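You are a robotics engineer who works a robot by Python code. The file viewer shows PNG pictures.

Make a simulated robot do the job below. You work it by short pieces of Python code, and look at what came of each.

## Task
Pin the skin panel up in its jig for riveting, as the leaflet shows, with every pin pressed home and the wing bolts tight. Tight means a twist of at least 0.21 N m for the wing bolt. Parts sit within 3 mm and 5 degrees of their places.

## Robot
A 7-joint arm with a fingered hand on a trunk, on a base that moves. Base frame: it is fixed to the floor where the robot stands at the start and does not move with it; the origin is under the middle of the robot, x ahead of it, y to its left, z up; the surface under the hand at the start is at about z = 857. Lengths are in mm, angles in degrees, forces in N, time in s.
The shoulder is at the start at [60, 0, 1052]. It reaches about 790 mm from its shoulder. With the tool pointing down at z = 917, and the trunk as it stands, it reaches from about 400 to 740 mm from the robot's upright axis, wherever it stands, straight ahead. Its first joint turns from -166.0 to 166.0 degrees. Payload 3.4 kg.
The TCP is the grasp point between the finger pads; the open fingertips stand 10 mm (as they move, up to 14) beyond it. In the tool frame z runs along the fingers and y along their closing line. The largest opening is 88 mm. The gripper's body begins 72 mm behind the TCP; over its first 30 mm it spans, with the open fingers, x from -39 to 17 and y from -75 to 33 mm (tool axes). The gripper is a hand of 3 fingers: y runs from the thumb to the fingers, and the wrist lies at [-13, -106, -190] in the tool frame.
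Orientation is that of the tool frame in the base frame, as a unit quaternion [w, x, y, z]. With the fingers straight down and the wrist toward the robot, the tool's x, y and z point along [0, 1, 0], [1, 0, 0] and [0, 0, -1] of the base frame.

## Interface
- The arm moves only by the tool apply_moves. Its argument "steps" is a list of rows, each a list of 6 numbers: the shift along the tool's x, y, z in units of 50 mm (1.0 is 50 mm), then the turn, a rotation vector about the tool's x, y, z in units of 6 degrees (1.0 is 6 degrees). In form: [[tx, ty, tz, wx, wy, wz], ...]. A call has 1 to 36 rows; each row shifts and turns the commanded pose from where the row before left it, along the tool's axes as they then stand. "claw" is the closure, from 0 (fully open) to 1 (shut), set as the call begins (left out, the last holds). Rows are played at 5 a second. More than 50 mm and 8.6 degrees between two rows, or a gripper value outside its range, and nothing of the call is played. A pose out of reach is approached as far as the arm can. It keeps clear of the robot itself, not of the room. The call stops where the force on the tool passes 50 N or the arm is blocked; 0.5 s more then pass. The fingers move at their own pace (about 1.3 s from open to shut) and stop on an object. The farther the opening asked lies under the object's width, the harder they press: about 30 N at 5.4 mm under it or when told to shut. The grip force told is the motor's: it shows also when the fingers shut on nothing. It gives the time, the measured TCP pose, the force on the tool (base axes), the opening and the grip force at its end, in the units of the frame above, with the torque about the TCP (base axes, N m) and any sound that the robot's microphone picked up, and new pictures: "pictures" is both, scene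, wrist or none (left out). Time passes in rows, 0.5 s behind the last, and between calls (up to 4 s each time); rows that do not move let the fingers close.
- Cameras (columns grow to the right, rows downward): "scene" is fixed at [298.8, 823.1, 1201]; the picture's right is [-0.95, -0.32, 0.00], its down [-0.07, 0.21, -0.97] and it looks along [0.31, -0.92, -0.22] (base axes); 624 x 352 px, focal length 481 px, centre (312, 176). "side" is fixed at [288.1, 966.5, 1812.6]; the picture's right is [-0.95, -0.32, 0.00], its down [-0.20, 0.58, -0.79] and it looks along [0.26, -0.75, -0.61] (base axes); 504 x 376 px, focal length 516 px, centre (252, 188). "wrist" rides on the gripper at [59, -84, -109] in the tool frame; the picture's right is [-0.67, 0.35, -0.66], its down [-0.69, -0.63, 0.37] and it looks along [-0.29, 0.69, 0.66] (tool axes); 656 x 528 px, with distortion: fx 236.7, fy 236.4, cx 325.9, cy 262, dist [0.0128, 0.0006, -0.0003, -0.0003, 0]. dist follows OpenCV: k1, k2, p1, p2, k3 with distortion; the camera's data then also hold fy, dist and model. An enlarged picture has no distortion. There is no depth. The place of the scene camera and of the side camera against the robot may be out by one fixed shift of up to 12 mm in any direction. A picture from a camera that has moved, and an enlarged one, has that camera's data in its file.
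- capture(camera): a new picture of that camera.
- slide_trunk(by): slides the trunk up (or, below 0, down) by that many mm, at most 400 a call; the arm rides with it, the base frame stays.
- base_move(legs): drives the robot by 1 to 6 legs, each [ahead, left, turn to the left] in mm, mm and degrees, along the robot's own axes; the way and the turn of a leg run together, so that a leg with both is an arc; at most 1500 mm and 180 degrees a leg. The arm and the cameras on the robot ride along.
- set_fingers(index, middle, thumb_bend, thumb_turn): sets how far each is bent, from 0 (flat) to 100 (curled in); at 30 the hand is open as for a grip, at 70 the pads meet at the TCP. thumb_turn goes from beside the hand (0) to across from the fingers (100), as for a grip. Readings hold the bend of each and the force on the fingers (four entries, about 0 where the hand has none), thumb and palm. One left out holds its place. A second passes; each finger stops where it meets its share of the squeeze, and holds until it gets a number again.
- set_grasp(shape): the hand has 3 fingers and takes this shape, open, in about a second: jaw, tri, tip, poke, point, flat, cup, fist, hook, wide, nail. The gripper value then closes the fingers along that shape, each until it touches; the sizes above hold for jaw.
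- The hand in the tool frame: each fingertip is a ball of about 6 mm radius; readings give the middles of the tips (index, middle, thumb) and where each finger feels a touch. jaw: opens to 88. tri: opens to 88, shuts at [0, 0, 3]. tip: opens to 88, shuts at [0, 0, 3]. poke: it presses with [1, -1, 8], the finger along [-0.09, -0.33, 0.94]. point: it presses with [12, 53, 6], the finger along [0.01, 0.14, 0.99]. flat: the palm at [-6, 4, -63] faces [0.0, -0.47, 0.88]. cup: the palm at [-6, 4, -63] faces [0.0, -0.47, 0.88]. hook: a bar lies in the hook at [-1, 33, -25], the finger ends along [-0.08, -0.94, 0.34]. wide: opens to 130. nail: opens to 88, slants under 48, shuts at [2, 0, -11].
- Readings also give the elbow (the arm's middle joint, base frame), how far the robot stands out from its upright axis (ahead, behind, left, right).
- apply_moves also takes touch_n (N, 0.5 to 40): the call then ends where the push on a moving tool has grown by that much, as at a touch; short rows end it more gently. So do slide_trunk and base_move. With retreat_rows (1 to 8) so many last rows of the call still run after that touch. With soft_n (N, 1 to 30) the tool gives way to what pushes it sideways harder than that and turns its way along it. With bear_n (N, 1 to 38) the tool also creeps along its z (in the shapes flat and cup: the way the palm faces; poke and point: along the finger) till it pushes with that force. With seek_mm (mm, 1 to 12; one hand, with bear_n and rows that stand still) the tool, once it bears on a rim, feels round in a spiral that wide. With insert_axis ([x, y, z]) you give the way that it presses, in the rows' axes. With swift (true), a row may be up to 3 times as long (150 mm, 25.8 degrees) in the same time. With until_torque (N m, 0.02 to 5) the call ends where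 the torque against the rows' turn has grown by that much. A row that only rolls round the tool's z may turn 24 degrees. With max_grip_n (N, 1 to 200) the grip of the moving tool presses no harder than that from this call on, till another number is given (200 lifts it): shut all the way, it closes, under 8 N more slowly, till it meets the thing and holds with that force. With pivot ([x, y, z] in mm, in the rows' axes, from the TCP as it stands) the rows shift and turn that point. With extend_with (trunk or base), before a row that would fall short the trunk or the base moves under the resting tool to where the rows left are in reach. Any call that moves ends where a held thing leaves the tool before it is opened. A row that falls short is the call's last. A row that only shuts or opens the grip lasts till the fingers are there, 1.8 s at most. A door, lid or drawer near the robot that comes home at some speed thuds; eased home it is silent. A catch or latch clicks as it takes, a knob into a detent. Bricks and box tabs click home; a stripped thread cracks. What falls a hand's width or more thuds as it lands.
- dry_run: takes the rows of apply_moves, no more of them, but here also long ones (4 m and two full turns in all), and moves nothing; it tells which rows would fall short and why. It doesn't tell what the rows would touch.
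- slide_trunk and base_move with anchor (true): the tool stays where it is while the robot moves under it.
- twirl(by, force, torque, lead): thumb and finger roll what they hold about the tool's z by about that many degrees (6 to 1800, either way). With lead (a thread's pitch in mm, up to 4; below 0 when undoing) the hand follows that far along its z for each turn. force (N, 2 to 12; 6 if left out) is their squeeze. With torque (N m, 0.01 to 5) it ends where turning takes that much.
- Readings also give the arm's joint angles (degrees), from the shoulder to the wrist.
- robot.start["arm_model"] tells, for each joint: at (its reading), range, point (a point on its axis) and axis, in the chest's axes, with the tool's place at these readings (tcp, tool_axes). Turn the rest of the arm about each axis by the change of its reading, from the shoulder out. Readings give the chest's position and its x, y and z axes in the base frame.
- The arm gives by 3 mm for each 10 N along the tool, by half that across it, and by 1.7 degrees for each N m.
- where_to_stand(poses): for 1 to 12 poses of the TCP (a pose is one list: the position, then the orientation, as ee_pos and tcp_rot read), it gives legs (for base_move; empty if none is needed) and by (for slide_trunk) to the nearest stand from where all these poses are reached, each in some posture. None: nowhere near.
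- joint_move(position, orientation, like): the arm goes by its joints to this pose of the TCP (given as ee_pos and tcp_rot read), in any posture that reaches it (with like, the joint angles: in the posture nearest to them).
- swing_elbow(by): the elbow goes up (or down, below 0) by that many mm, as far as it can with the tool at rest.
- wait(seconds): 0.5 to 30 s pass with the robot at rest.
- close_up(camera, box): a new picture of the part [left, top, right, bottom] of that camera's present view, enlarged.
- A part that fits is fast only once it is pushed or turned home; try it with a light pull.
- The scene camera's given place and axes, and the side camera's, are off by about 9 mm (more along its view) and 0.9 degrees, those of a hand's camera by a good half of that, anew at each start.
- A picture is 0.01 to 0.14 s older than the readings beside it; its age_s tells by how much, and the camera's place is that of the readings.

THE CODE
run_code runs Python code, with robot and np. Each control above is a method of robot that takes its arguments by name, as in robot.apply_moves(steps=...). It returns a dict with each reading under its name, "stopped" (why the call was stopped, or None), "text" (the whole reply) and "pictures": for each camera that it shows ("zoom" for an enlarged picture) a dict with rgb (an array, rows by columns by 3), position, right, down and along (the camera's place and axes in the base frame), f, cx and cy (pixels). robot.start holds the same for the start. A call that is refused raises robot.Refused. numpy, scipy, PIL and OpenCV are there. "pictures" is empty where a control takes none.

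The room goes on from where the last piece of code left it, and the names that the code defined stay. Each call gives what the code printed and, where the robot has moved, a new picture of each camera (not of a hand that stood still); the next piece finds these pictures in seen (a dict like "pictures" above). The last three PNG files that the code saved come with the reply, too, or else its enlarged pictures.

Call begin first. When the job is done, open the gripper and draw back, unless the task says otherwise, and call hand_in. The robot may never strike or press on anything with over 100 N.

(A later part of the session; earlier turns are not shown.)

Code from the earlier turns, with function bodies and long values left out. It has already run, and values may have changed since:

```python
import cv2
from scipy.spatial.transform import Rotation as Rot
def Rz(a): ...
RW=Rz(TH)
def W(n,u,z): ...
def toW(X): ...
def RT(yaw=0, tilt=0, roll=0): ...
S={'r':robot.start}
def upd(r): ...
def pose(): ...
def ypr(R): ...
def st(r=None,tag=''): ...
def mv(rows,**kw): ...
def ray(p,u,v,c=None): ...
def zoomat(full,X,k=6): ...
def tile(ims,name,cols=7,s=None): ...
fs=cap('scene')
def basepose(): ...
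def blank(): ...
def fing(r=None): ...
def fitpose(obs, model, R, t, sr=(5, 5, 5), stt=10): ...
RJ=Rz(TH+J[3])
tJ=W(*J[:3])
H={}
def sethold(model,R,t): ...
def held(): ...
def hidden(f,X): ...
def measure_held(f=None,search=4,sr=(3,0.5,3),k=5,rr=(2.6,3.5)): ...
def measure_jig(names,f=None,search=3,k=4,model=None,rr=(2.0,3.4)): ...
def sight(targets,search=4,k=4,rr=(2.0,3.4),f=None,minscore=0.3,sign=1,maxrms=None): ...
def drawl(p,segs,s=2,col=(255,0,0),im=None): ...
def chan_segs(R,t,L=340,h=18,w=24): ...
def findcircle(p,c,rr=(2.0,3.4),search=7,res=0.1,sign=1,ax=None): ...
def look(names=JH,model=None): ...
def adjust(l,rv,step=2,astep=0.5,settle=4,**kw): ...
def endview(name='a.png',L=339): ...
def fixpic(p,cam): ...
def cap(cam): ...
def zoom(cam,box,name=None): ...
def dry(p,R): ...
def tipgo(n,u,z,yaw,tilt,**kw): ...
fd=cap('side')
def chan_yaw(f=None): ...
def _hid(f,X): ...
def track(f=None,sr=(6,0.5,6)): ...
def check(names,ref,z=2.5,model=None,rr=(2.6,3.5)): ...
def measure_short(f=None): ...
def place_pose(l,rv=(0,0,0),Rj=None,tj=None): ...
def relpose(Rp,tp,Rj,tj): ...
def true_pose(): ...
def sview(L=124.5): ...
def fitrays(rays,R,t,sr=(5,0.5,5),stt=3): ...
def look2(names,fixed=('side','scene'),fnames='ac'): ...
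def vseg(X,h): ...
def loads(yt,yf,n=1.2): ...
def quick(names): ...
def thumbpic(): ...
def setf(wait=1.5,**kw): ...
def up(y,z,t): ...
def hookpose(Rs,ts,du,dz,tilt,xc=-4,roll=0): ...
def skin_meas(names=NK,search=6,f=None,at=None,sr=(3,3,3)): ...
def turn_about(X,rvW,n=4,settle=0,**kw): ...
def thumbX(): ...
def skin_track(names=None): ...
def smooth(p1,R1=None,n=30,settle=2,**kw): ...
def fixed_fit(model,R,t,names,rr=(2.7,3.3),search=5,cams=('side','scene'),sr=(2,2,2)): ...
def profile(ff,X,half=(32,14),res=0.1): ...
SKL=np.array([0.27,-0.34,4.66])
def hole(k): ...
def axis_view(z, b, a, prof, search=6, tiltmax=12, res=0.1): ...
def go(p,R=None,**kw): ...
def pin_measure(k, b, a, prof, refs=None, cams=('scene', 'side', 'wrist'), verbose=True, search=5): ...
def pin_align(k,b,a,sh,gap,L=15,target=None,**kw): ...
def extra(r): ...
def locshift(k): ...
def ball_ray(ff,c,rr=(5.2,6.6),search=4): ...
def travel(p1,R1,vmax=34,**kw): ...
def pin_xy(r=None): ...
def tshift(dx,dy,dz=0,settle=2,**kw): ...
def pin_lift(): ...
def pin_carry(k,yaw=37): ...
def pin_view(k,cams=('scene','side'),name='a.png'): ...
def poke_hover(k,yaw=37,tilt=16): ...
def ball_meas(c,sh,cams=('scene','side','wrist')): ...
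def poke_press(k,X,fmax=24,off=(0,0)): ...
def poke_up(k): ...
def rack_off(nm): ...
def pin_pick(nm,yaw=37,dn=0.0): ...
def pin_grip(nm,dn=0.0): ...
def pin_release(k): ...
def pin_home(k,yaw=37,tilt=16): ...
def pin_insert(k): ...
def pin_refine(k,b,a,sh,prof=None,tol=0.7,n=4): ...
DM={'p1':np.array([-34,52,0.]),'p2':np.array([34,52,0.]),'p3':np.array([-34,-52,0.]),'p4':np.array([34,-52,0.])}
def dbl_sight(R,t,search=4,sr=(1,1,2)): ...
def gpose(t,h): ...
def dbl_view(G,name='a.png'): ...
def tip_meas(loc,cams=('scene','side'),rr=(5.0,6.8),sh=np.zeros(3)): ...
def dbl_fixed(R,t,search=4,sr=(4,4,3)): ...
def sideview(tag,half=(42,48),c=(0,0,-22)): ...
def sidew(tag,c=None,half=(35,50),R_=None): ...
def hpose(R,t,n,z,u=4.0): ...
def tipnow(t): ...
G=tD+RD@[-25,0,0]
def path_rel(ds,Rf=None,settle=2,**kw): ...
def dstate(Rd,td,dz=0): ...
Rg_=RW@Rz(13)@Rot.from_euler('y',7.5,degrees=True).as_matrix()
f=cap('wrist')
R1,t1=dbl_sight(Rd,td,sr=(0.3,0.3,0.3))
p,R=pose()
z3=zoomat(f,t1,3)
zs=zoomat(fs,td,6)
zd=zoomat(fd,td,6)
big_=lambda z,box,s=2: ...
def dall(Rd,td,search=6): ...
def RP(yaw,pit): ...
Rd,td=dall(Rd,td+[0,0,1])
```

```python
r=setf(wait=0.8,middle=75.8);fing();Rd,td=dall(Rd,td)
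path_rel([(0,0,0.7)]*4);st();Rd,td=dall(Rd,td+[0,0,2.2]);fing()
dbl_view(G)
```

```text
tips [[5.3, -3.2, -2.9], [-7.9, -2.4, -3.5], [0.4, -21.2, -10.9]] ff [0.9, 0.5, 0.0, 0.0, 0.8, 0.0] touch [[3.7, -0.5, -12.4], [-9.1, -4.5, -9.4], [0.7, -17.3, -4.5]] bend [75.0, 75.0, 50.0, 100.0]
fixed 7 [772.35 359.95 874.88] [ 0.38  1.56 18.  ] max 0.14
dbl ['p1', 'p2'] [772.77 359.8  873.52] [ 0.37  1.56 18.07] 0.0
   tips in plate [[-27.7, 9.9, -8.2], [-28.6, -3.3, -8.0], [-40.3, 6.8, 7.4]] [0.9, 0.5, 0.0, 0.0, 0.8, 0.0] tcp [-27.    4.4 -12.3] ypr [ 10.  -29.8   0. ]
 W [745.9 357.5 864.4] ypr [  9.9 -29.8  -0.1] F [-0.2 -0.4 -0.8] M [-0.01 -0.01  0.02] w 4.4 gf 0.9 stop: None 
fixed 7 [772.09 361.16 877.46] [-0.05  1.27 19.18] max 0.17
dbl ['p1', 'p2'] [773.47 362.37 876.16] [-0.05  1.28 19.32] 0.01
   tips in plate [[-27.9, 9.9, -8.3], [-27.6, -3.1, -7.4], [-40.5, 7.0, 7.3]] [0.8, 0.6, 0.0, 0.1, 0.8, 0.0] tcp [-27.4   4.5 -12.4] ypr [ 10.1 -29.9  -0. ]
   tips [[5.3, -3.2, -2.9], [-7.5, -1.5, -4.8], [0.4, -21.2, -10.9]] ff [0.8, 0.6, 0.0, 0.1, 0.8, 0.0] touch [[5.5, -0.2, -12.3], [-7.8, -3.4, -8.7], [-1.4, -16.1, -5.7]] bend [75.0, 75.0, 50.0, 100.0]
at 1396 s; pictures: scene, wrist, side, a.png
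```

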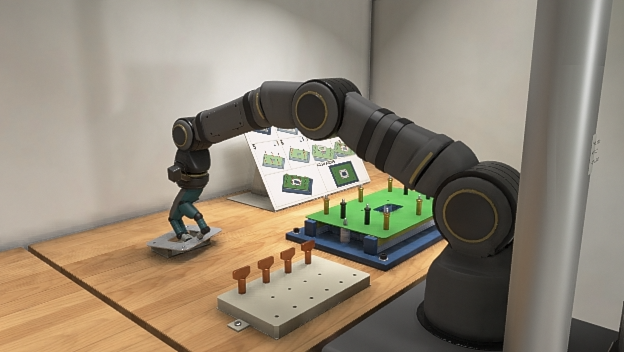

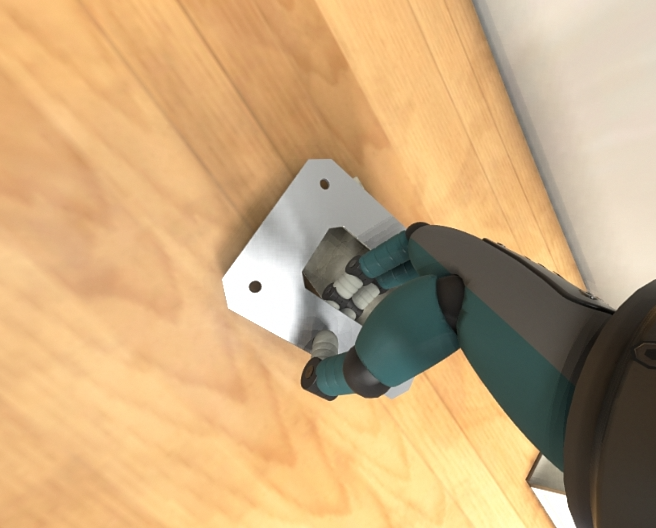

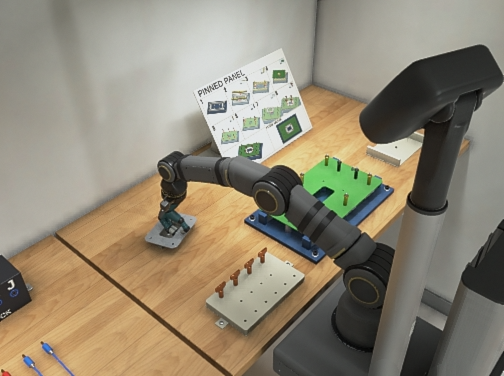

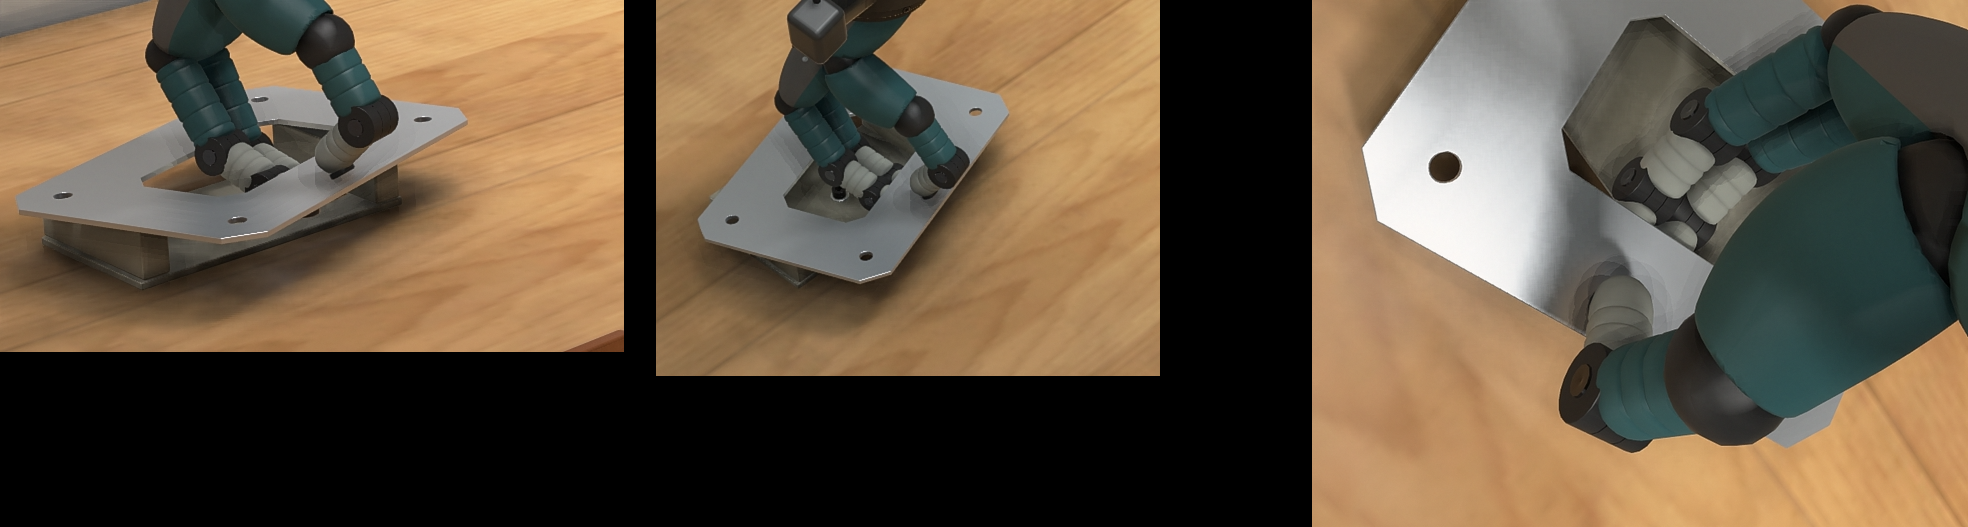

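```python
upd(robot.wait(seconds=10));Rd,td=dall(Rd,td)
p,R=pose();smooth(p+[0,0,6],n=6);Rd,td=dall(Rd,td+[0,0,6])
p,R=pose();smooth(p+W(-12,-10,2),n=6);Rd,td=dall(Rd,td+W(-12,-10,2))
p,R=pose();smooth(p+W(12,10,0),n=6);Rd,td=dall(Rd,td+W(12,10,0));fing();blank()
```

```text
fixed 7 [772.18 361.13 877.46] [-0.03  1.24 19.17] max 0.15
dbl ['p1', 'p2'] [773.47 362.35 876.11] [-0.04  1.25 19.32] 0.01
   tips in plate [[-27.9, 10.0, -8.2], [-27.6, -3.1, -7.4], [-40.5, 7.0, 7.4]] [0.7, 0.6, 0.1, 0.1, 0.7, 0.1] tcp [-27.4   4.5 -12.3] ypr [ 10.1 -29.9  -0. ]
fixed 7 [772.61 360.79 883.41] [-0.04  1.22 19.19] max 0.16
dbl ['p1', 'p2'] [773.52 361.55 881.11] [-0.05  1.24 19.34] 0.01
   tips in plate [[-27.9, 9.9, -8.2], [-27.5, -3.1, -7.4], [-40.5, 7.0, 7.4]] [0.8, 0.7, 0.0, 0.0, 0.8, 0.0] tcp [-27.3   4.5 -12.3] ypr [ 10.1 -29.8  -0.1]
fixed 7 [760.41 350.66 886.02] [-0.05  1.25 19.22] max 0.15
dbl ['p1', 'p2'] [761.36 349.93 884.78] [-0.06  1.26 19.36] 0.0
   tips in plate [[-27.9, 9.9, -8.3], [-27.6, -3.1, -7.5], [-40.5, 7.0, 7.3]] [0.8, 0.5, 0.1, 0.1, 0.7, 0.1] tcp [-27.4   4.5 -12.4] ypr [ 10.  -29.8  -0.1]
fixed 7 [772.46 361.42 885.41] [-0.03  1.27 19.28] max 0.15
dbl ['p1', 'p2'] [774.13 361.26 883.17] [-0.04  1.28 19.41] 0.01
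   tips in plate [[-27.9, 10.0, -8.1], [-27.6, -3.1, -7.3], [-40.5, 7.1, 7.5]] [0.9, 0.6, 0.0, 0.0, 0.8, 0.0] tcp [-27.4   4.5 -12.2] ypr [ 10.  -29.9  -0.1]
   tips [[5.3, -3.2, -2.9], [-7.5, -1.5, -4.8], [0.4, -21.2, -10.9]] ff [0.9, 0.6, 0.0, 0.0, 0.8, 0.0] touch [[4.3, 0.1, -11.5], [-8.2, -4.4, -9.2], [-0.4, -16.1, -5.5]] bend [75.0, 75.0, 50.0, 100.0]
at 1411 s; pictures: scene, wrist, side, z.png
```

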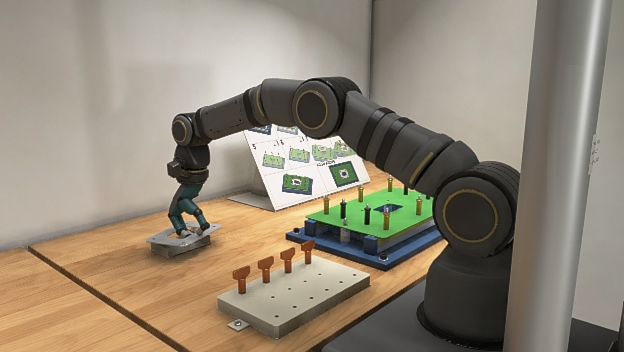

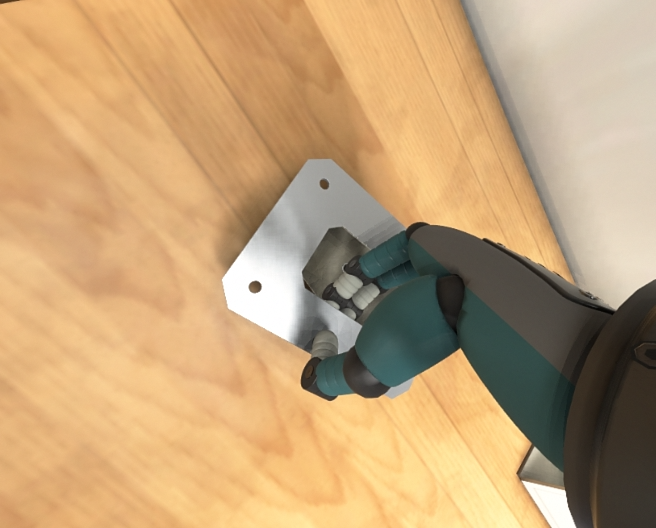

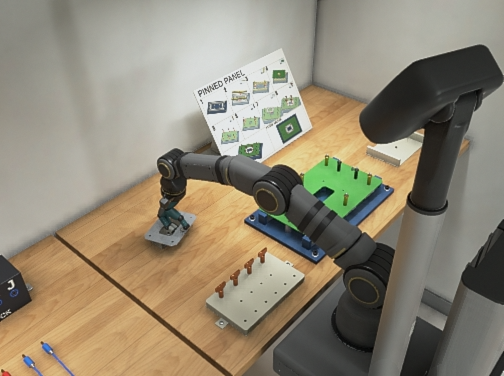

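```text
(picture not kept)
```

```python
R1,t1=dbl_sight(Rd,td,sr=(0.2,0.2,0.3));sethold(DM,R1,t1)
def plate_to(c,yaw,pit=1.3,roll=0):
    Rp=RJ@Rz(yaw)@Rot.from_euler('yx',[pit,roll],degrees=True).as_matrix();Rt=Rp@H['R'].T;return c-Rt@H['t'],Rt
pa,Ra=plate_to(W(740,340,900),10)
r=smooth(pa,Ra,n=16);st();fing()
R1,t1=dbl_sight(*held(),sr=(1,1,2));p,R=pose();print('slip',R.T@(t1-p)-H['t'])
pb,Rb=plate_to(W(690,280,975),0)
r=smooth(pb,Rb,n=26);st();fing();print(S['r']['joint angles'])
R1,t1=dbl_sight(*held(),sr=(1,1,2));p,R=pose();print('slip',R.T@(t1-p)-H['t'])
CD=tJ+RJ@SKL
pc,Rc=plate_to(CD+W(12,0,0)+[0,0,74],0);print(dry(pc,Rc));blank()
```

```text
dbl ['p1', 'p2'] [774.13 361.26 883.18] [-0.04  1.28 19.4 ] 0.01
 W [710.7 339.8 890.1] ypr [  0.4 -29.8  -0.1] F [ 0.3  0.3 -0.2] M [-0.    0.01  0.01] w 4.4 gf 1.3 stop: None 
   tips [[5.3, -3.2, -2.9], [-7.5, -1.5, -4.8], [0.4, -21.2, -10.9]] ff [0.8, 0.5, 0.0, 0.1, 0.8, 0.0] touch [[4.7, 0.0, -12.7], [-7.9, -3.7, -9.1], [-0.9, -16.1, -4.6]] bend [75.0, 75.0, 50.0, 100.0]
dbl ['p1', 'p2'] [738.54 340.12 902.35] [0.1  1.06 9.75] 0.0
slip [ 0.05 -0.38 -0.51]
 W [663.3 283.2 963.6] ypr [ -9.7 -29.9  -0.2] F [ 0.1 -0.5 -0.7] M [ 0.   -0.03  0.01] w 4.4 gf 0.6 stop: None 
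   tips [[5.3, -3.2, -2.9], [-7.5, -1.5, -4.8], [0.4, -21.2, -10.9]] ff [0.8, 0.6, 0.1, 0.0, 0.8, 0.1] touch [[5.1, 0.5, -11.9], [-8.2, -4.0, -8.5], [-1.2, -16.0, -4.5]] bend [75.0, 75.0, 50.0, 100.0]
[-2.8, 27.6, -6.8, 81.2, 2.4, 64.4, 5.3]
dbl ['p1', 'p2'] [690.92 278.78 975.63] [ 0.16  1.27 -0.02] 0.0
slip [ 0.16 -0.2  -0.41]
every row is in reach
fingertips at the last pose, as now bent (base frame): [[479.0, -188.0, 967.0], [475.0, -201.0, 968.0], [468.0, -186.0, 983.0]]
at 1420 s; pictures: scene, wrist, side, z.png
```

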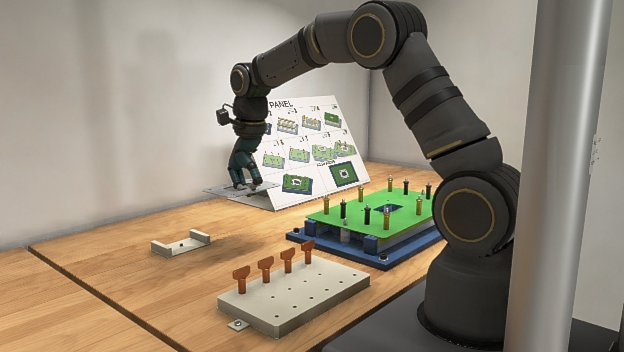

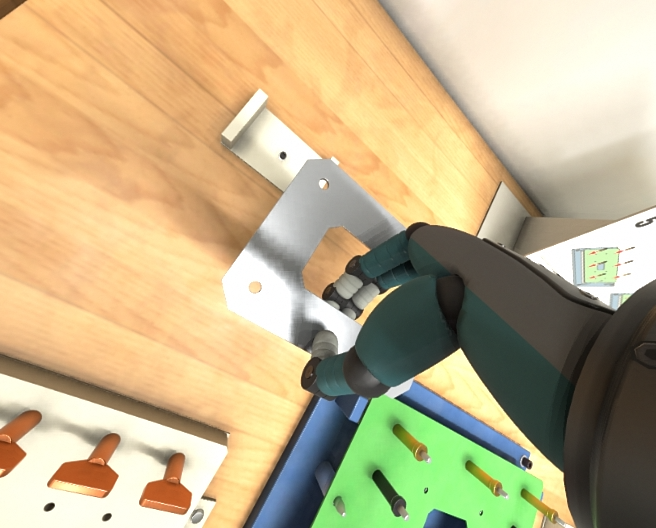

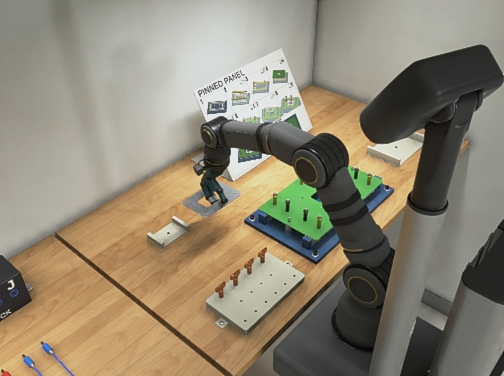

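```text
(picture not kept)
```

```python
r=smooth(pc,Rc,n=34);st();fing();print(S['r']['joint angles'])
R1,t1=dbl_sight(*held(),sr=(1,1,2));p,R=pose();print('slip',R.T@(t1-p)-H['t']);sethold(DM,R1,t1)
dbl_view(CD+[0,0,40])
```

```text
W [514.8   1.8 962.3] ypr [ -9.6 -29.8  -0.2] F [-1.   0.8  0. ] M [-0.02  0.02 -0.01] w 4.4 gf 0.8 stop: None 
   tips [[5.3, -3.2, -2.9], [-7.5, -1.5, -4.8], [0.4, -21.2, -10.9]] ff [0.8, 0.6, 0.0, 0.0, 0.8, 0.0] touch [[5.6, -0.2, -11.8], [-8.3, -3.8, -8.9], [-1.6, -16.2, -5.2]] bend [75.0, 75.0, 50.0, 100.0]
[31.1, 22.9, -16.4, 88.9, 11.6, 63.7, -41.4]
dbl ['p1', 'p2'] [542.38  -2.62 974.59] [ 0.13  1.14 -0.16] 0.0
slip [ 0.2  -0.41 -0.57]
at 1427 s; pictures: scene, wrist, side, a.png
```

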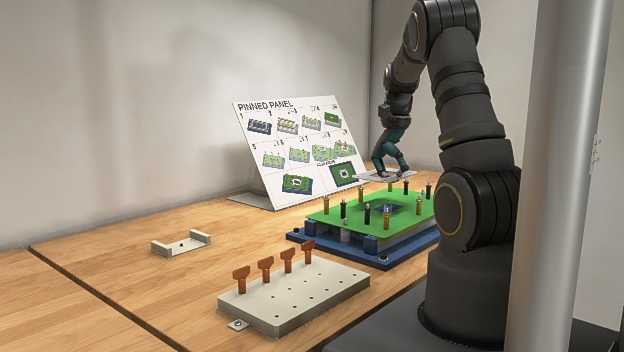

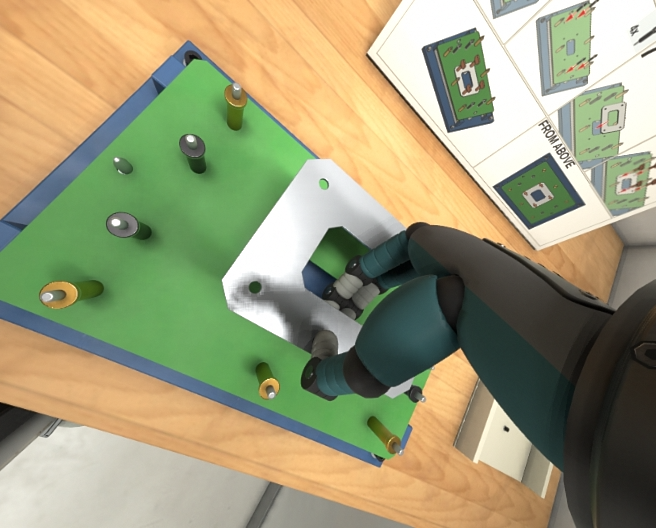

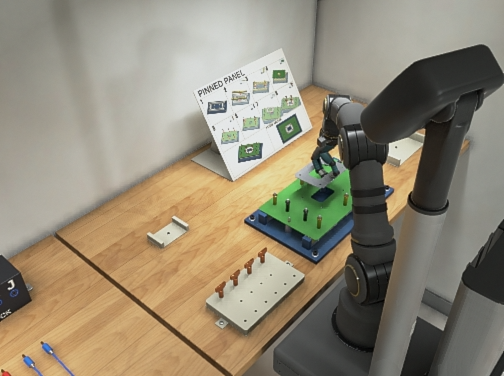

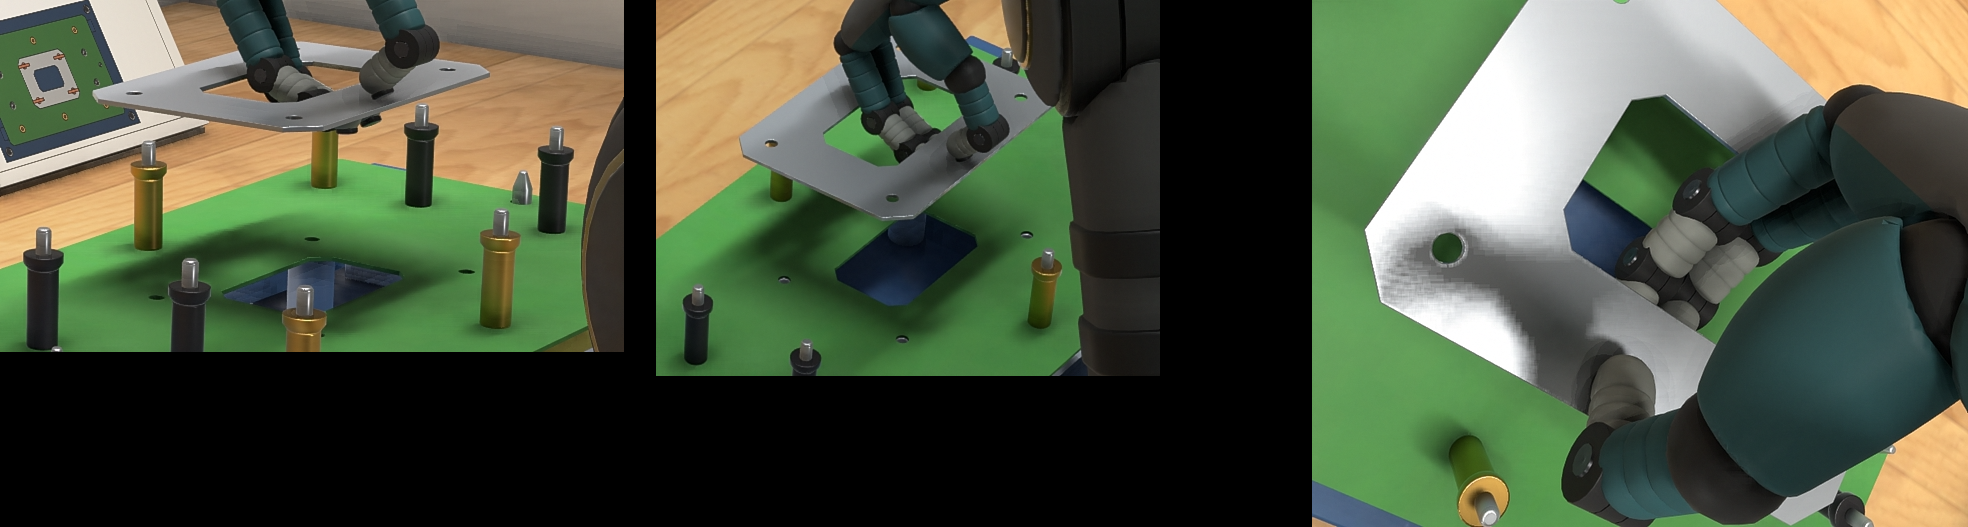

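```python
def drel(Rd,td,search=5):
    Rd,td=dbl_fixed(Rd,td,search=search,sr=(4,4,3));l=RJ.T@(td-CD);e=Rot.from_matrix(RJ.T@Rd).as_euler('zyx',degrees=True)
    print('   rel skin',l.round(2),'yaw,pit,roll',e.round(2),S['r']['finger forces']);return Rd,td,l,e
p1_,R1_=plate_to(CD+RJ@[11,0,48],0);smooth(p1_,R1_,n=12)
Rd,td,l,e=drel(*held())
p,R=pose();smooth(p+RJ@(np.array([13,0,26])-l),n=12)
Rd,td,l,e=drel(Rd,CD+RJ@[13,0,26])
p,R=pose();r=smooth(p+RJ@(np.array([14,0,16])-l),n=8,touch_n=2);st();fing()
Rd,td,l,e=drel(Rd,CD+RJ@[14,0,16])
dbl_view(CD+[0,0,15])
```

```text
fixed 6 [544.02  -5.76 950.29] [-0.12  1.67  0.3 ] max 0.07
   rel skin [12.16 -1.28 49.08] yaw,pit,roll [ 0.43  1.67 -0.13] [0.8, 0.6, 0.0, 0.0, 0.8, 0.0]
fixed 6 [544.63  -4.49 927.42] [-0.14  1.65  0.36] max 0.06
   rel skin [12.76 -0.02 26.21] yaw,pit,roll [ 0.49  1.65 -0.15] [0.8, 0.5, 0.0, 0.0, 0.8, 0.0]
 W [519.2   0.5 904.3] ypr [ -9.5 -30.1  -0.3] F [ 0.1  0.4 -0.9] M [ 0.02 -0.02 -0.01] w 4.4 gf 0.8 stop: None 
   tips [[5.3, -3.2, -2.9], [-7.5, -1.5, -4.8], [0.4, -21.2, -10.9]] ff [0.8, 0.6, 0.1, 0.0, 0.8, 0.0] touch [[4.4, -0.1, -12.1], [-8.7, -3.0, -8.5], [-1.3, -16.7, -5.7]] bend [75.0, 75.0, 50.0, 100.0]
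fixed 6 [546.86  -4.34 917.63] [-0.12  1.65  0.33] max 0.07
   rel skin [15.    0.14 16.42] yaw,pit,roll [ 0.47  1.65 -0.12] [0.8, 0.6, 0.1, 0.0, 0.8, 0.0]
at 1436 s; pictures: scene, wrist, side, a.png
```

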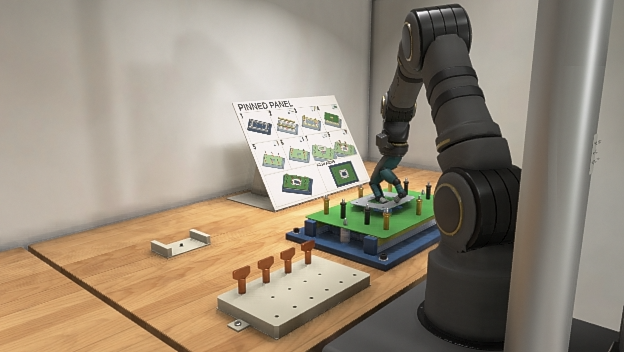

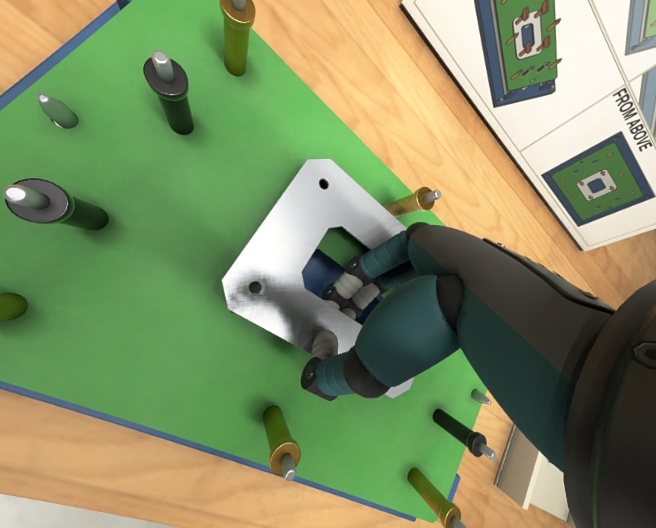

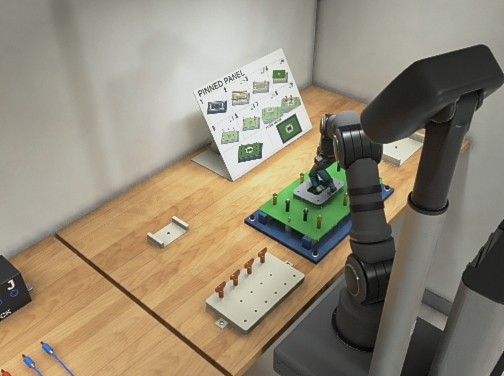

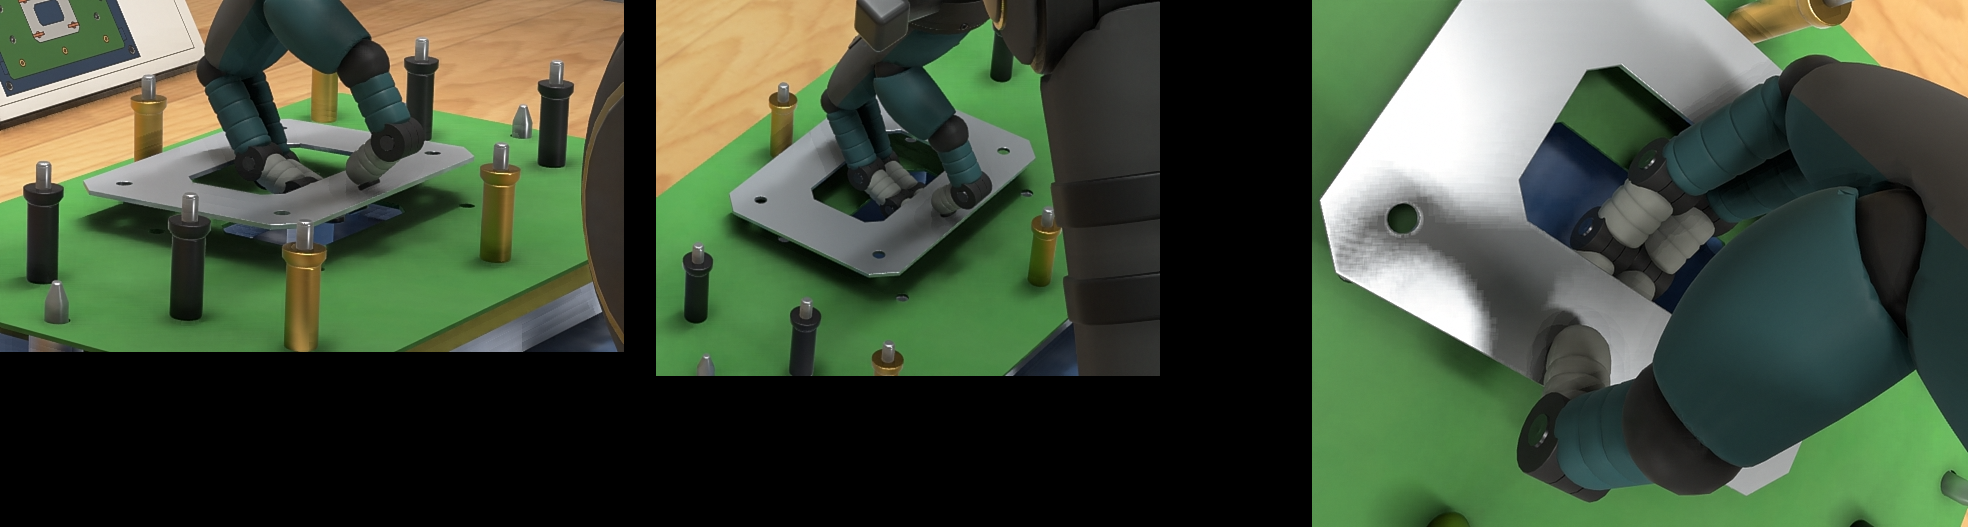

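```python
p,R=pose();r=smooth(p+RJ@np.array([-2.5,0,-1.8]),n=4,touch_n=2);Rd,td,l,e=drel(Rd,CD+RJ@[12.5,0,14.6])
ims=[]
def RPJ(yaw,pit): return RJ@Rz(yaw)@Rot.from_euler('y',pit,degrees=True).as_matrix()
for bi,bm,gp,gz in ((74.2,74.6,7,12),(73.2,73.4,8,9),(72,72.2,6.5,7.5),(71,71,5,6),(70,70,3,4.5)):
    r=setf(wait=0.6,index=bi,middle=bm);fing()
    ims.append(cv2.resize(zoomat(fs,CD+[0,0,15],6)['rgb'],None,fx=0.8,fy=0.8,interpolation=cv2.INTER_AREA))
    try: Rd,td,l,e=drel(RPJ(e[0],gp),CD+RJ@[l[0]-1,l[1],gz],search=7)
    except Exception as ex: print(ex)
    if max(r['finger forces'])>3: break
tile(ims,'a.png',cols=3)
```

```text
fixed 6 [543.68  -3.86 915.36] [-0.13  1.63  0.36] max 0.07
   rel skin [11.82  0.61 14.14] yaw,pit,roll [ 0.5   1.63 -0.14] [0.7, 0.7, 0.1, 0.0, 0.7, 0.1]
   tips [[4.5, -0.9, -0.4], [-8.8, -1.4, -2.0], [0.4, -21.2, -10.9]] ff [0.5, 0.0, 0.0, 0.0, 0.0, 0.0] touch [[6.1, 0.6, -10.1], None, None] bend [73.0, 74.0, 50.0, 100.0]
too few
   tips [[4.6, 0.4, -0.4], [-8.9, 0.6, -0.6], [0.4, -21.2, -10.9]] ff [0.5, 1.3, 0.0, 0.0, 0.1, 0.0] touch [[4.9, 1.7, -8.0], [-11.9, -2.1, 4.9], None] bend [73.0, 73.0, 50.0, 100.0]
fixed 4 [542.57  -5.06 909.9 ] [ 0.27  7.92 -3.47] max 0.04
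   rel skin [10.71 -0.59  8.69] yaw,pit,roll [-3.38  7.91  0.5 ] [0.5, 1.3, 0.0, 0.0, 0.1, 0.0]
   tips [[4.0, 0.9, -0.1], [-8.8, 0.0, -1.6], [0.4, -21.2, -10.9]] ff [0.0, 3.1, 0.0, 0.1, 0.0, 0.0] touch [None, [-12.2, -3.5, 2.8], None] bend [72.0, 73.0, 50.0, 100.0]
fixed 5 [542.53  -4.77 908.76] [ 0.18  6.54 -3.69] max 0.03
   rel skin [10.67 -0.3   7.54] yaw,pit,roll [-3.59  6.53  0.37] [0.0, 3.1, 0.0, 0.1, 0.0, 0.0]
at 1443 s; pictures: scene, wrist, side, a.png
```

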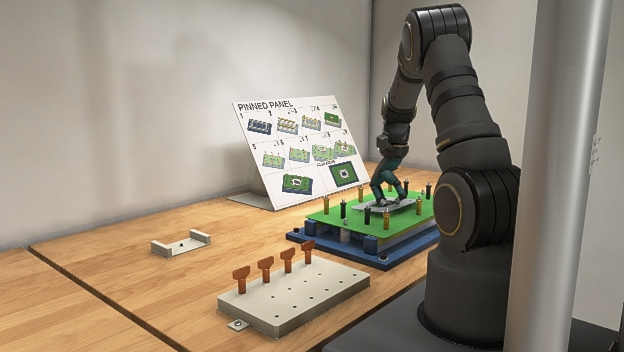

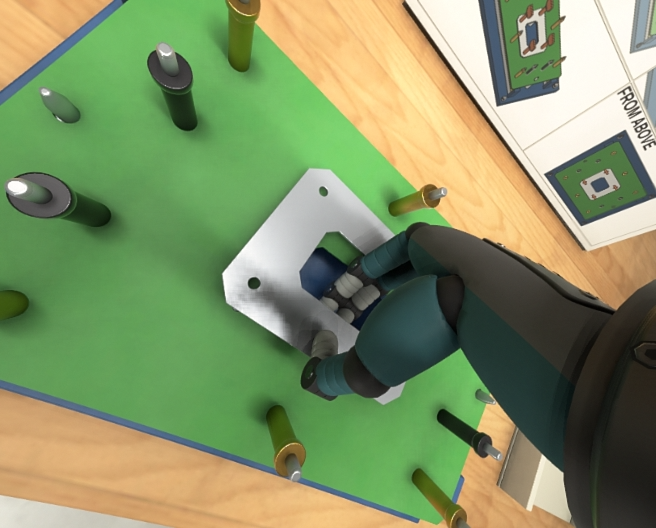

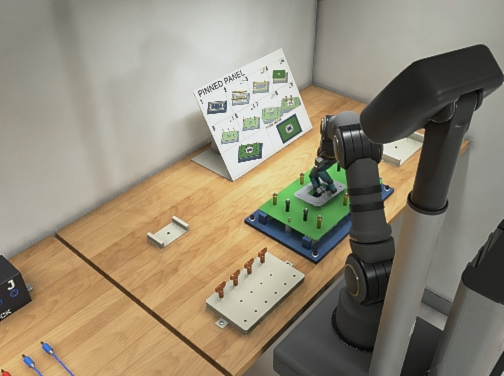

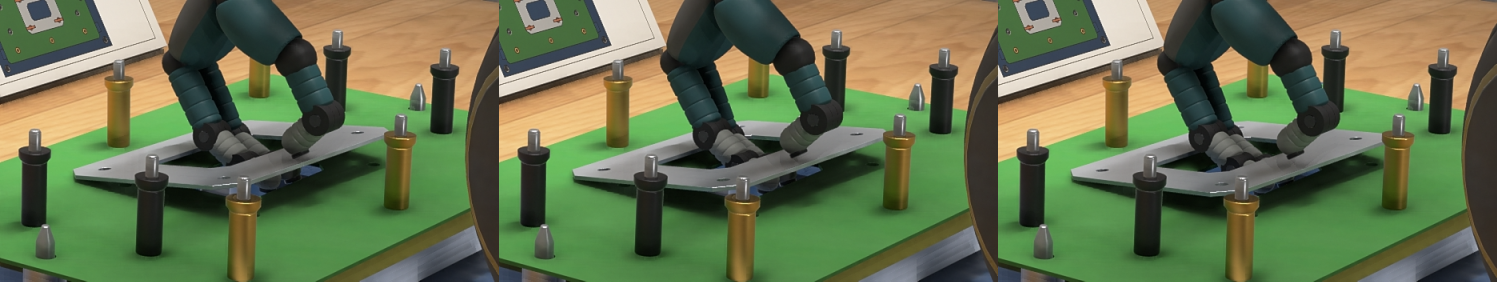

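```python
r=path_rel([(1.1,0,0.4)]*3,Rf=RJ);st();fing()
Rd,td,l,e=drel(RPJ(e[0],6),CD+RJ@[l[0]+2,l[1],7],search=6)
ims=[]
for bi,bm,gp,gz in ((71,71,5,6),(70,70,3.5,5),(68.5,68.5,1.5,3)):
    r=setf(wait=0.6,index=bi,middle=bm);fing()
    ims.append(cv2.resize(zoomat(fs,CD+[0,0,15],6)['rgb'],None,fx=0.8,fy=0.8,interpolation=cv2.INTER_AREA))
    try: Rd,td,l,e=drel(RPJ(e[0],gp),CD+RJ@[l[0]-0.5,l[1],gz],search=7)
    except Exception as ex: print(ex)
    if max(r['finger forces'])>2: break
tile(ims,'a.png',cols=3)
```

```text
W [519.5   0.  904.9] ypr [ -9.4 -30.   -0.5] F [ 0.1  0.6 -0.9] M [ 0.03  0.03 -0.01] w 10.3 gf 0.5 stop: None 
   tips [[4.4, 1.3, 0.8], [-8.8, 0.3, -1.4], [0.4, -21.2, -10.9]] ff [0.1, 0.3, 0.0, 0.0, 0.1, 0.0] touch None bend [72.0, 73.0, 50.0, 100.0]
Traceback (most recent call last):
  File "code178", line 2, in <module>
    Rd,td,l,e=drel(RPJ(e[0],6),CD+RJ@[l[0]+2,l[1],7],search=6)
              ~~~~^^^^^^^^^^^^^^^^^^^^^^^^^^^^^^^^^^^^^^^^^^^^
  File "code176", line 2, in drel
    Rd,td=dbl_fixed(Rd,td,search=search,sr=(4,4,3));l=RJ.T@(td-CD);e=Rot.from_matrix(RJ.T@Rd).as_euler('zyx',degrees=True)
          ~~~~~~~~~^^^^^^^^^^^^^^^^^^^^^^^^^^^^^^^^
  File "code156", line 7, in dbl_fixed
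    if len(rays)<4: raise RuntimeError('too few')
                    ^^^^^^^^^^^^^^^^^^^^^^^^^^^^^
RuntimeError: too few
at 1445 s; pictures: scene, wrist, side, 2858_zoom.png, 2859_zoom.png, 2860_zoom.png
```

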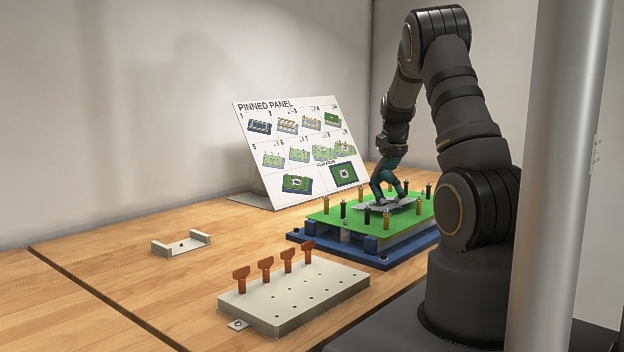

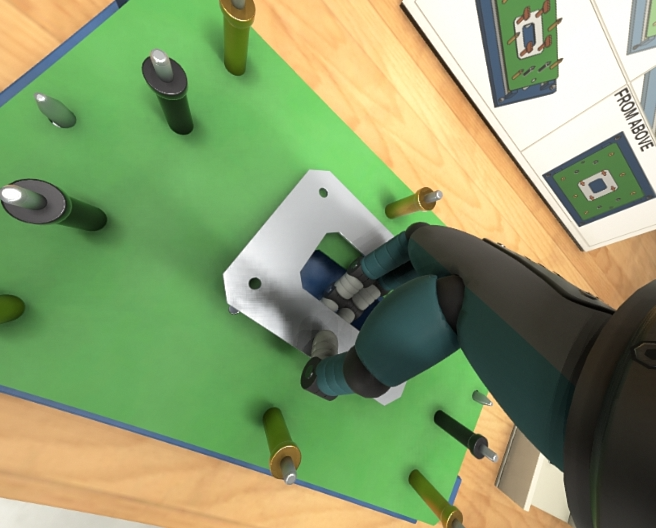

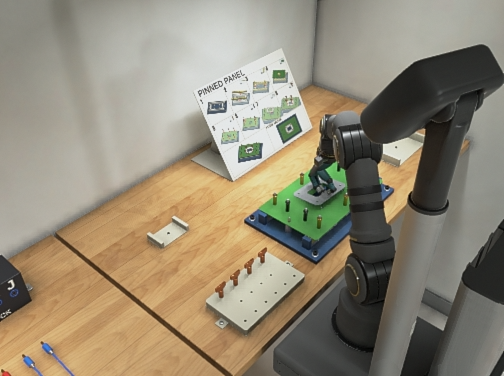

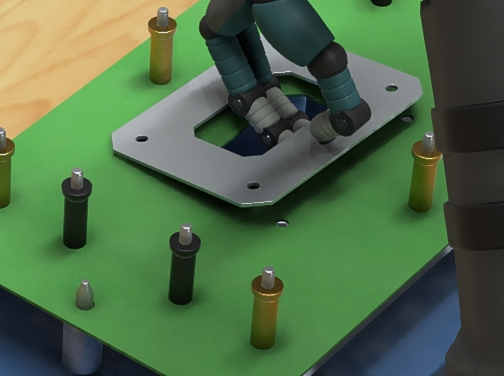

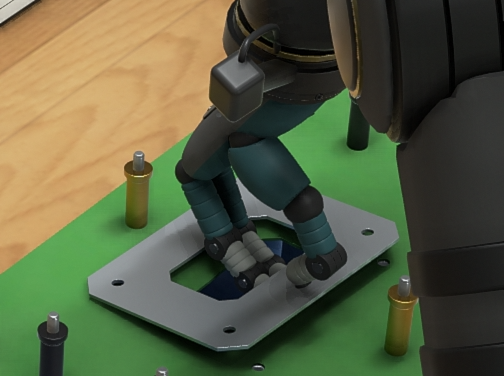

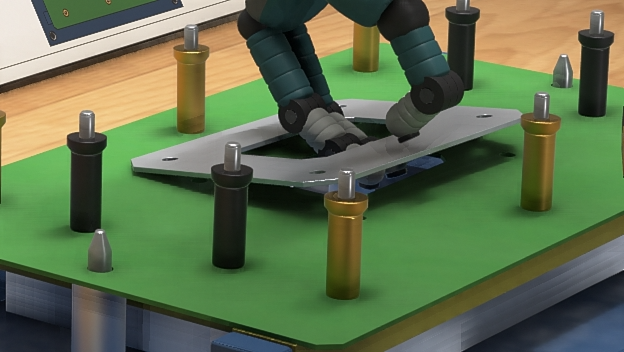

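```python
def dbl_fixed(R,t,search=4,sr=(4,4,3)):
    rays=[];S['ax']=(R[:,0],R[:,1]);ims=[]
    for ff in (fd,fs):
        o=sight({k:t+R@v for k,v in DM.items()},f=ff,k=6,rr=(2.7,3.3),search=search,minscore=0.45,maxrms=0.2);ims+=S['ims']
        for k,d in o.items(): rays.append((DM[k],*ray(d['p'],*d['uv']),0.12))
    S['ax']=None;S['ims']=ims
    if len(rays)<3: raise RuntimeError('too few')
    R,t,e=fitrays(rays,R,t,sr=sr,stt=3)
    print('fixed',len(rays),toW(t),np.degrees(Rot.from_matrix(RW.T@R).as_rotvec()),'max',e.max().round(2));return R,t
ims=[];l=np.array([14,0,7.5])
for bi,bm,gp,gz in ((71,71,5,6),(70,70,3.5,5),(68.5,68.5,1.5,3)):
    r=setf(wait=0.6,index=bi,middle=bm);fing()
    ims.append(cv2.resize(zoomat(fs,CD+[0,0,15],6)['rgb'],None,fx=0.8,fy=0.8,interpolation=cv2.INTER_AREA))
    try: Rd,td,l,e=drel(RPJ(e[0],gp),CD+RJ@[l[0]-0.5,l[1],gz],search=7)
    except Exception as ex: print(ex)
    if max(r['finger forces'])>2: break
tile(ims,'a.png',cols=3)
```

```text
tips [[5.0, 4.6, 1.8], [-7.8, 3.9, 0.5], [0.4, -21.2, -10.9]] ff [0.2, 0.3, 0.0, 0.0, 0.0, 0.0] touch None bend [71.0, 71.0, 50.0, 100.0]
fixed 6 [543.36  -5.57 907.38] [ 0.13  4.83 -3.46] max 0.08
   rel skin [11.5  -1.1   6.17] yaw,pit,roll [-3.34  4.83  0.27] [0.2, 0.3, 0.0, 0.0, 0.0, 0.0]
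   tips [[5.3, 5.9, 2.9], [-9.0, 5.8, 2.9], [0.4, -21.2, -10.9]] ff [0.2, 0.3, 0.1, 0.0, 0.1, 0.1] touch None bend [70.0, 70.0, 50.0, 100.0]
fixed 5 [543.41  -5.82 905.68] [ 0.1   2.87 -3.16] max 0.11
   rel skin [11.55 -1.35  4.47] yaw,pit,roll [-3.03  2.87  0.17] [0.2, 0.3, 0.1, 0.0, 0.1, 0.1]
   tips [[4.5, 8.1, 2.9], [-10.2, 7.9, 4.5], [0.4, -21.2, -10.9]] ff [0.0, 1.4, 0.0, 0.1, 0.0, 0.1] touch [None, [-9.8, 32.7, -14.2], None] bend [68.0, 69.0, 50.0, 100.0]
fixed 4 [543.72  -5.91 905.34] [ 0.05  2.46 -3.  ] max 0.08
   rel skin [11.86 -1.44  4.13] yaw,pit,roll [-2.87  2.46  0.11] [0.0, 1.4, 0.0, 0.1, 0.0, 0.1]
at 1450 s; pictures: scene, wrist, side, a.png
```

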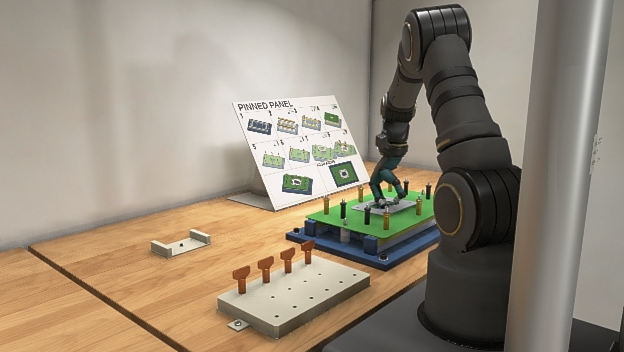

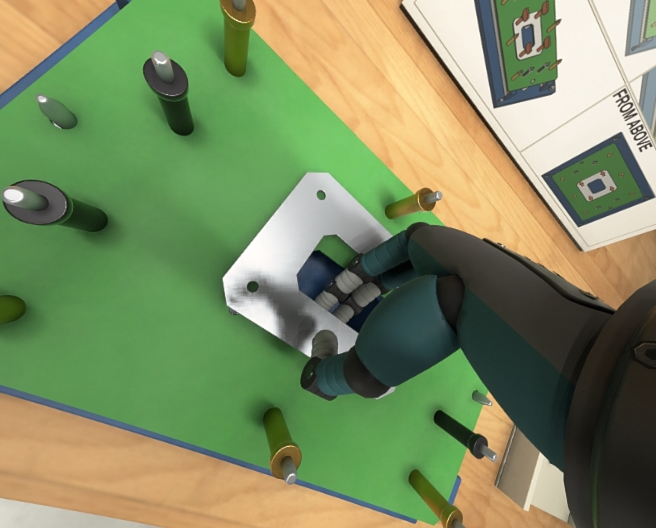

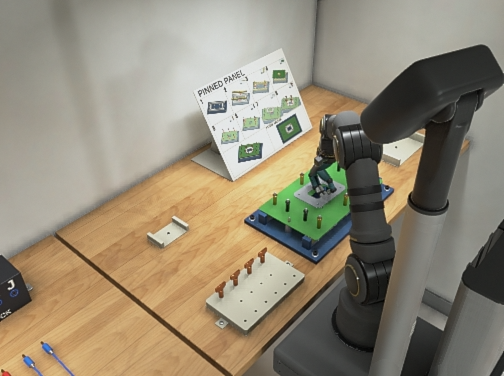

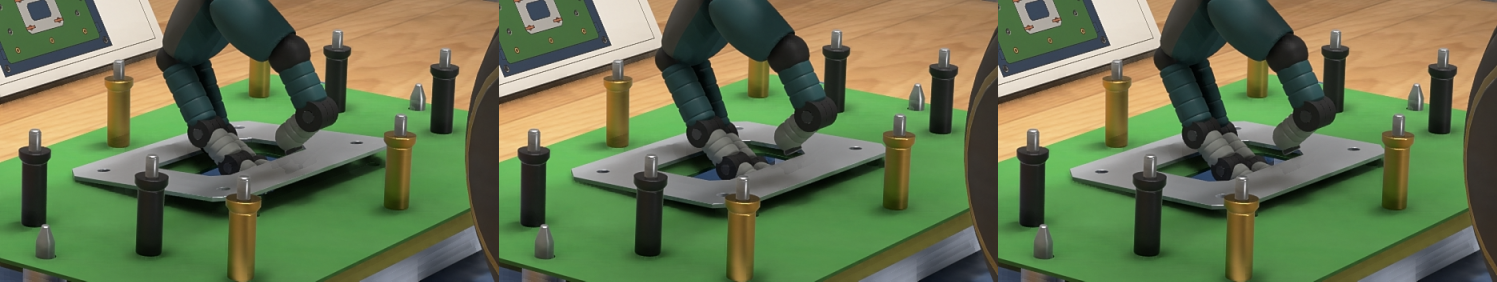

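```python
def tip_pose(Xw,R,loc): return Xw-R@np.array(loc)
loc=np.array([-2.5,8,3.6]);p,R=pose();Xt=p+R@loc;print(RJ.T@(Xt-CD))
Rn=RT(-3,-14)
# rotate about the fingertips in small rows
rv=Rot.from_matrix(R.T@Rn).as_rotvec();n=12
r=mv([[0,0,0]+[float(x) for x in np.degrees(rv)/n/6]]*n+[[0]*6]*2,pivot=[float(x) for x in loc]);st();fing()
Rd,td,l,e=drel(RPJ(e[0],1),CD+RJ@[l[0]-1,l[1],2.8],search=7)
p,R=pose();print('tips',RJ.T@(p+R@loc-CD))
r=path_rel([(1.3,0,-0.4)]*4,Rf=RJ,touch_n=2);st();fing()
Rd,td,l,e=drel(RPJ(e[0],0),CD+RJ@[l[0],l[1],2.0],search=7)
p,R=pose();print('tips',RJ.T@(p+R@loc-CD))
dbl_view(CD+[0,0,10])
```

```text
[-6.82  1.95 -4.73]
 W [515.9   0.6 902.5] ypr [ -3.1 -14.1  -0.2] F [-0.2 -1.1  0.8] M [ 0.02 -0.   -0.01] w 17.7 gf 0.1 stop: None 
   tips [[4.5, 8.1, 2.9], [-8.6, 8.2, 3.3], [0.4, -21.2, -10.9]] ff [0.0, 0.1, 0.0, 0.0, 0.0, 0.0] touch None bend [68.0, 69.0, 50.0, 100.0]
fixed 5 [536.84  -6.26 903.26] [ 0.01 -0.03 -2.69] max 0.05
   rel skin [ 4.98 -1.8   2.05] yaw,pit,roll [-2.56 -0.03  0.01] [0.0, 0.1, 0.0, 0.0, 0.0, 0.0]
tips [-9.26  2.17 -4.15]
 W [521.9   0.4 900.4] ypr [ -3.1 -14.1  -0.2] F [ 0.2  0.6 -0.1] M [ 0.02 -0.02  0.03] w 17.7 gf 0.0 stop: None 
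   tips [[4.5, 8.1, 2.9], [-8.6, 8.2, 3.3], [0.4, -21.2, -10.9]] ff [0.0, 0.0, 0.1, 0.0, 0.1, 0.1] touch None bend [68.0, 69.0, 50.0, 100.0]
fixed 6 [536.92  -6.35 903.22] [-0.    0.01 -2.71] max 0.06
   rel skin [ 5.06 -1.89  2.  ] yaw,pit,roll [-2.58  0.01 -0.  ] [0.0, 0.0, 0.1, 0.0, 0.1, 0.1]
tips [-3.23  1.94 -6.25]
at 1454 s; pictures: scene, wrist, side, a.png
```

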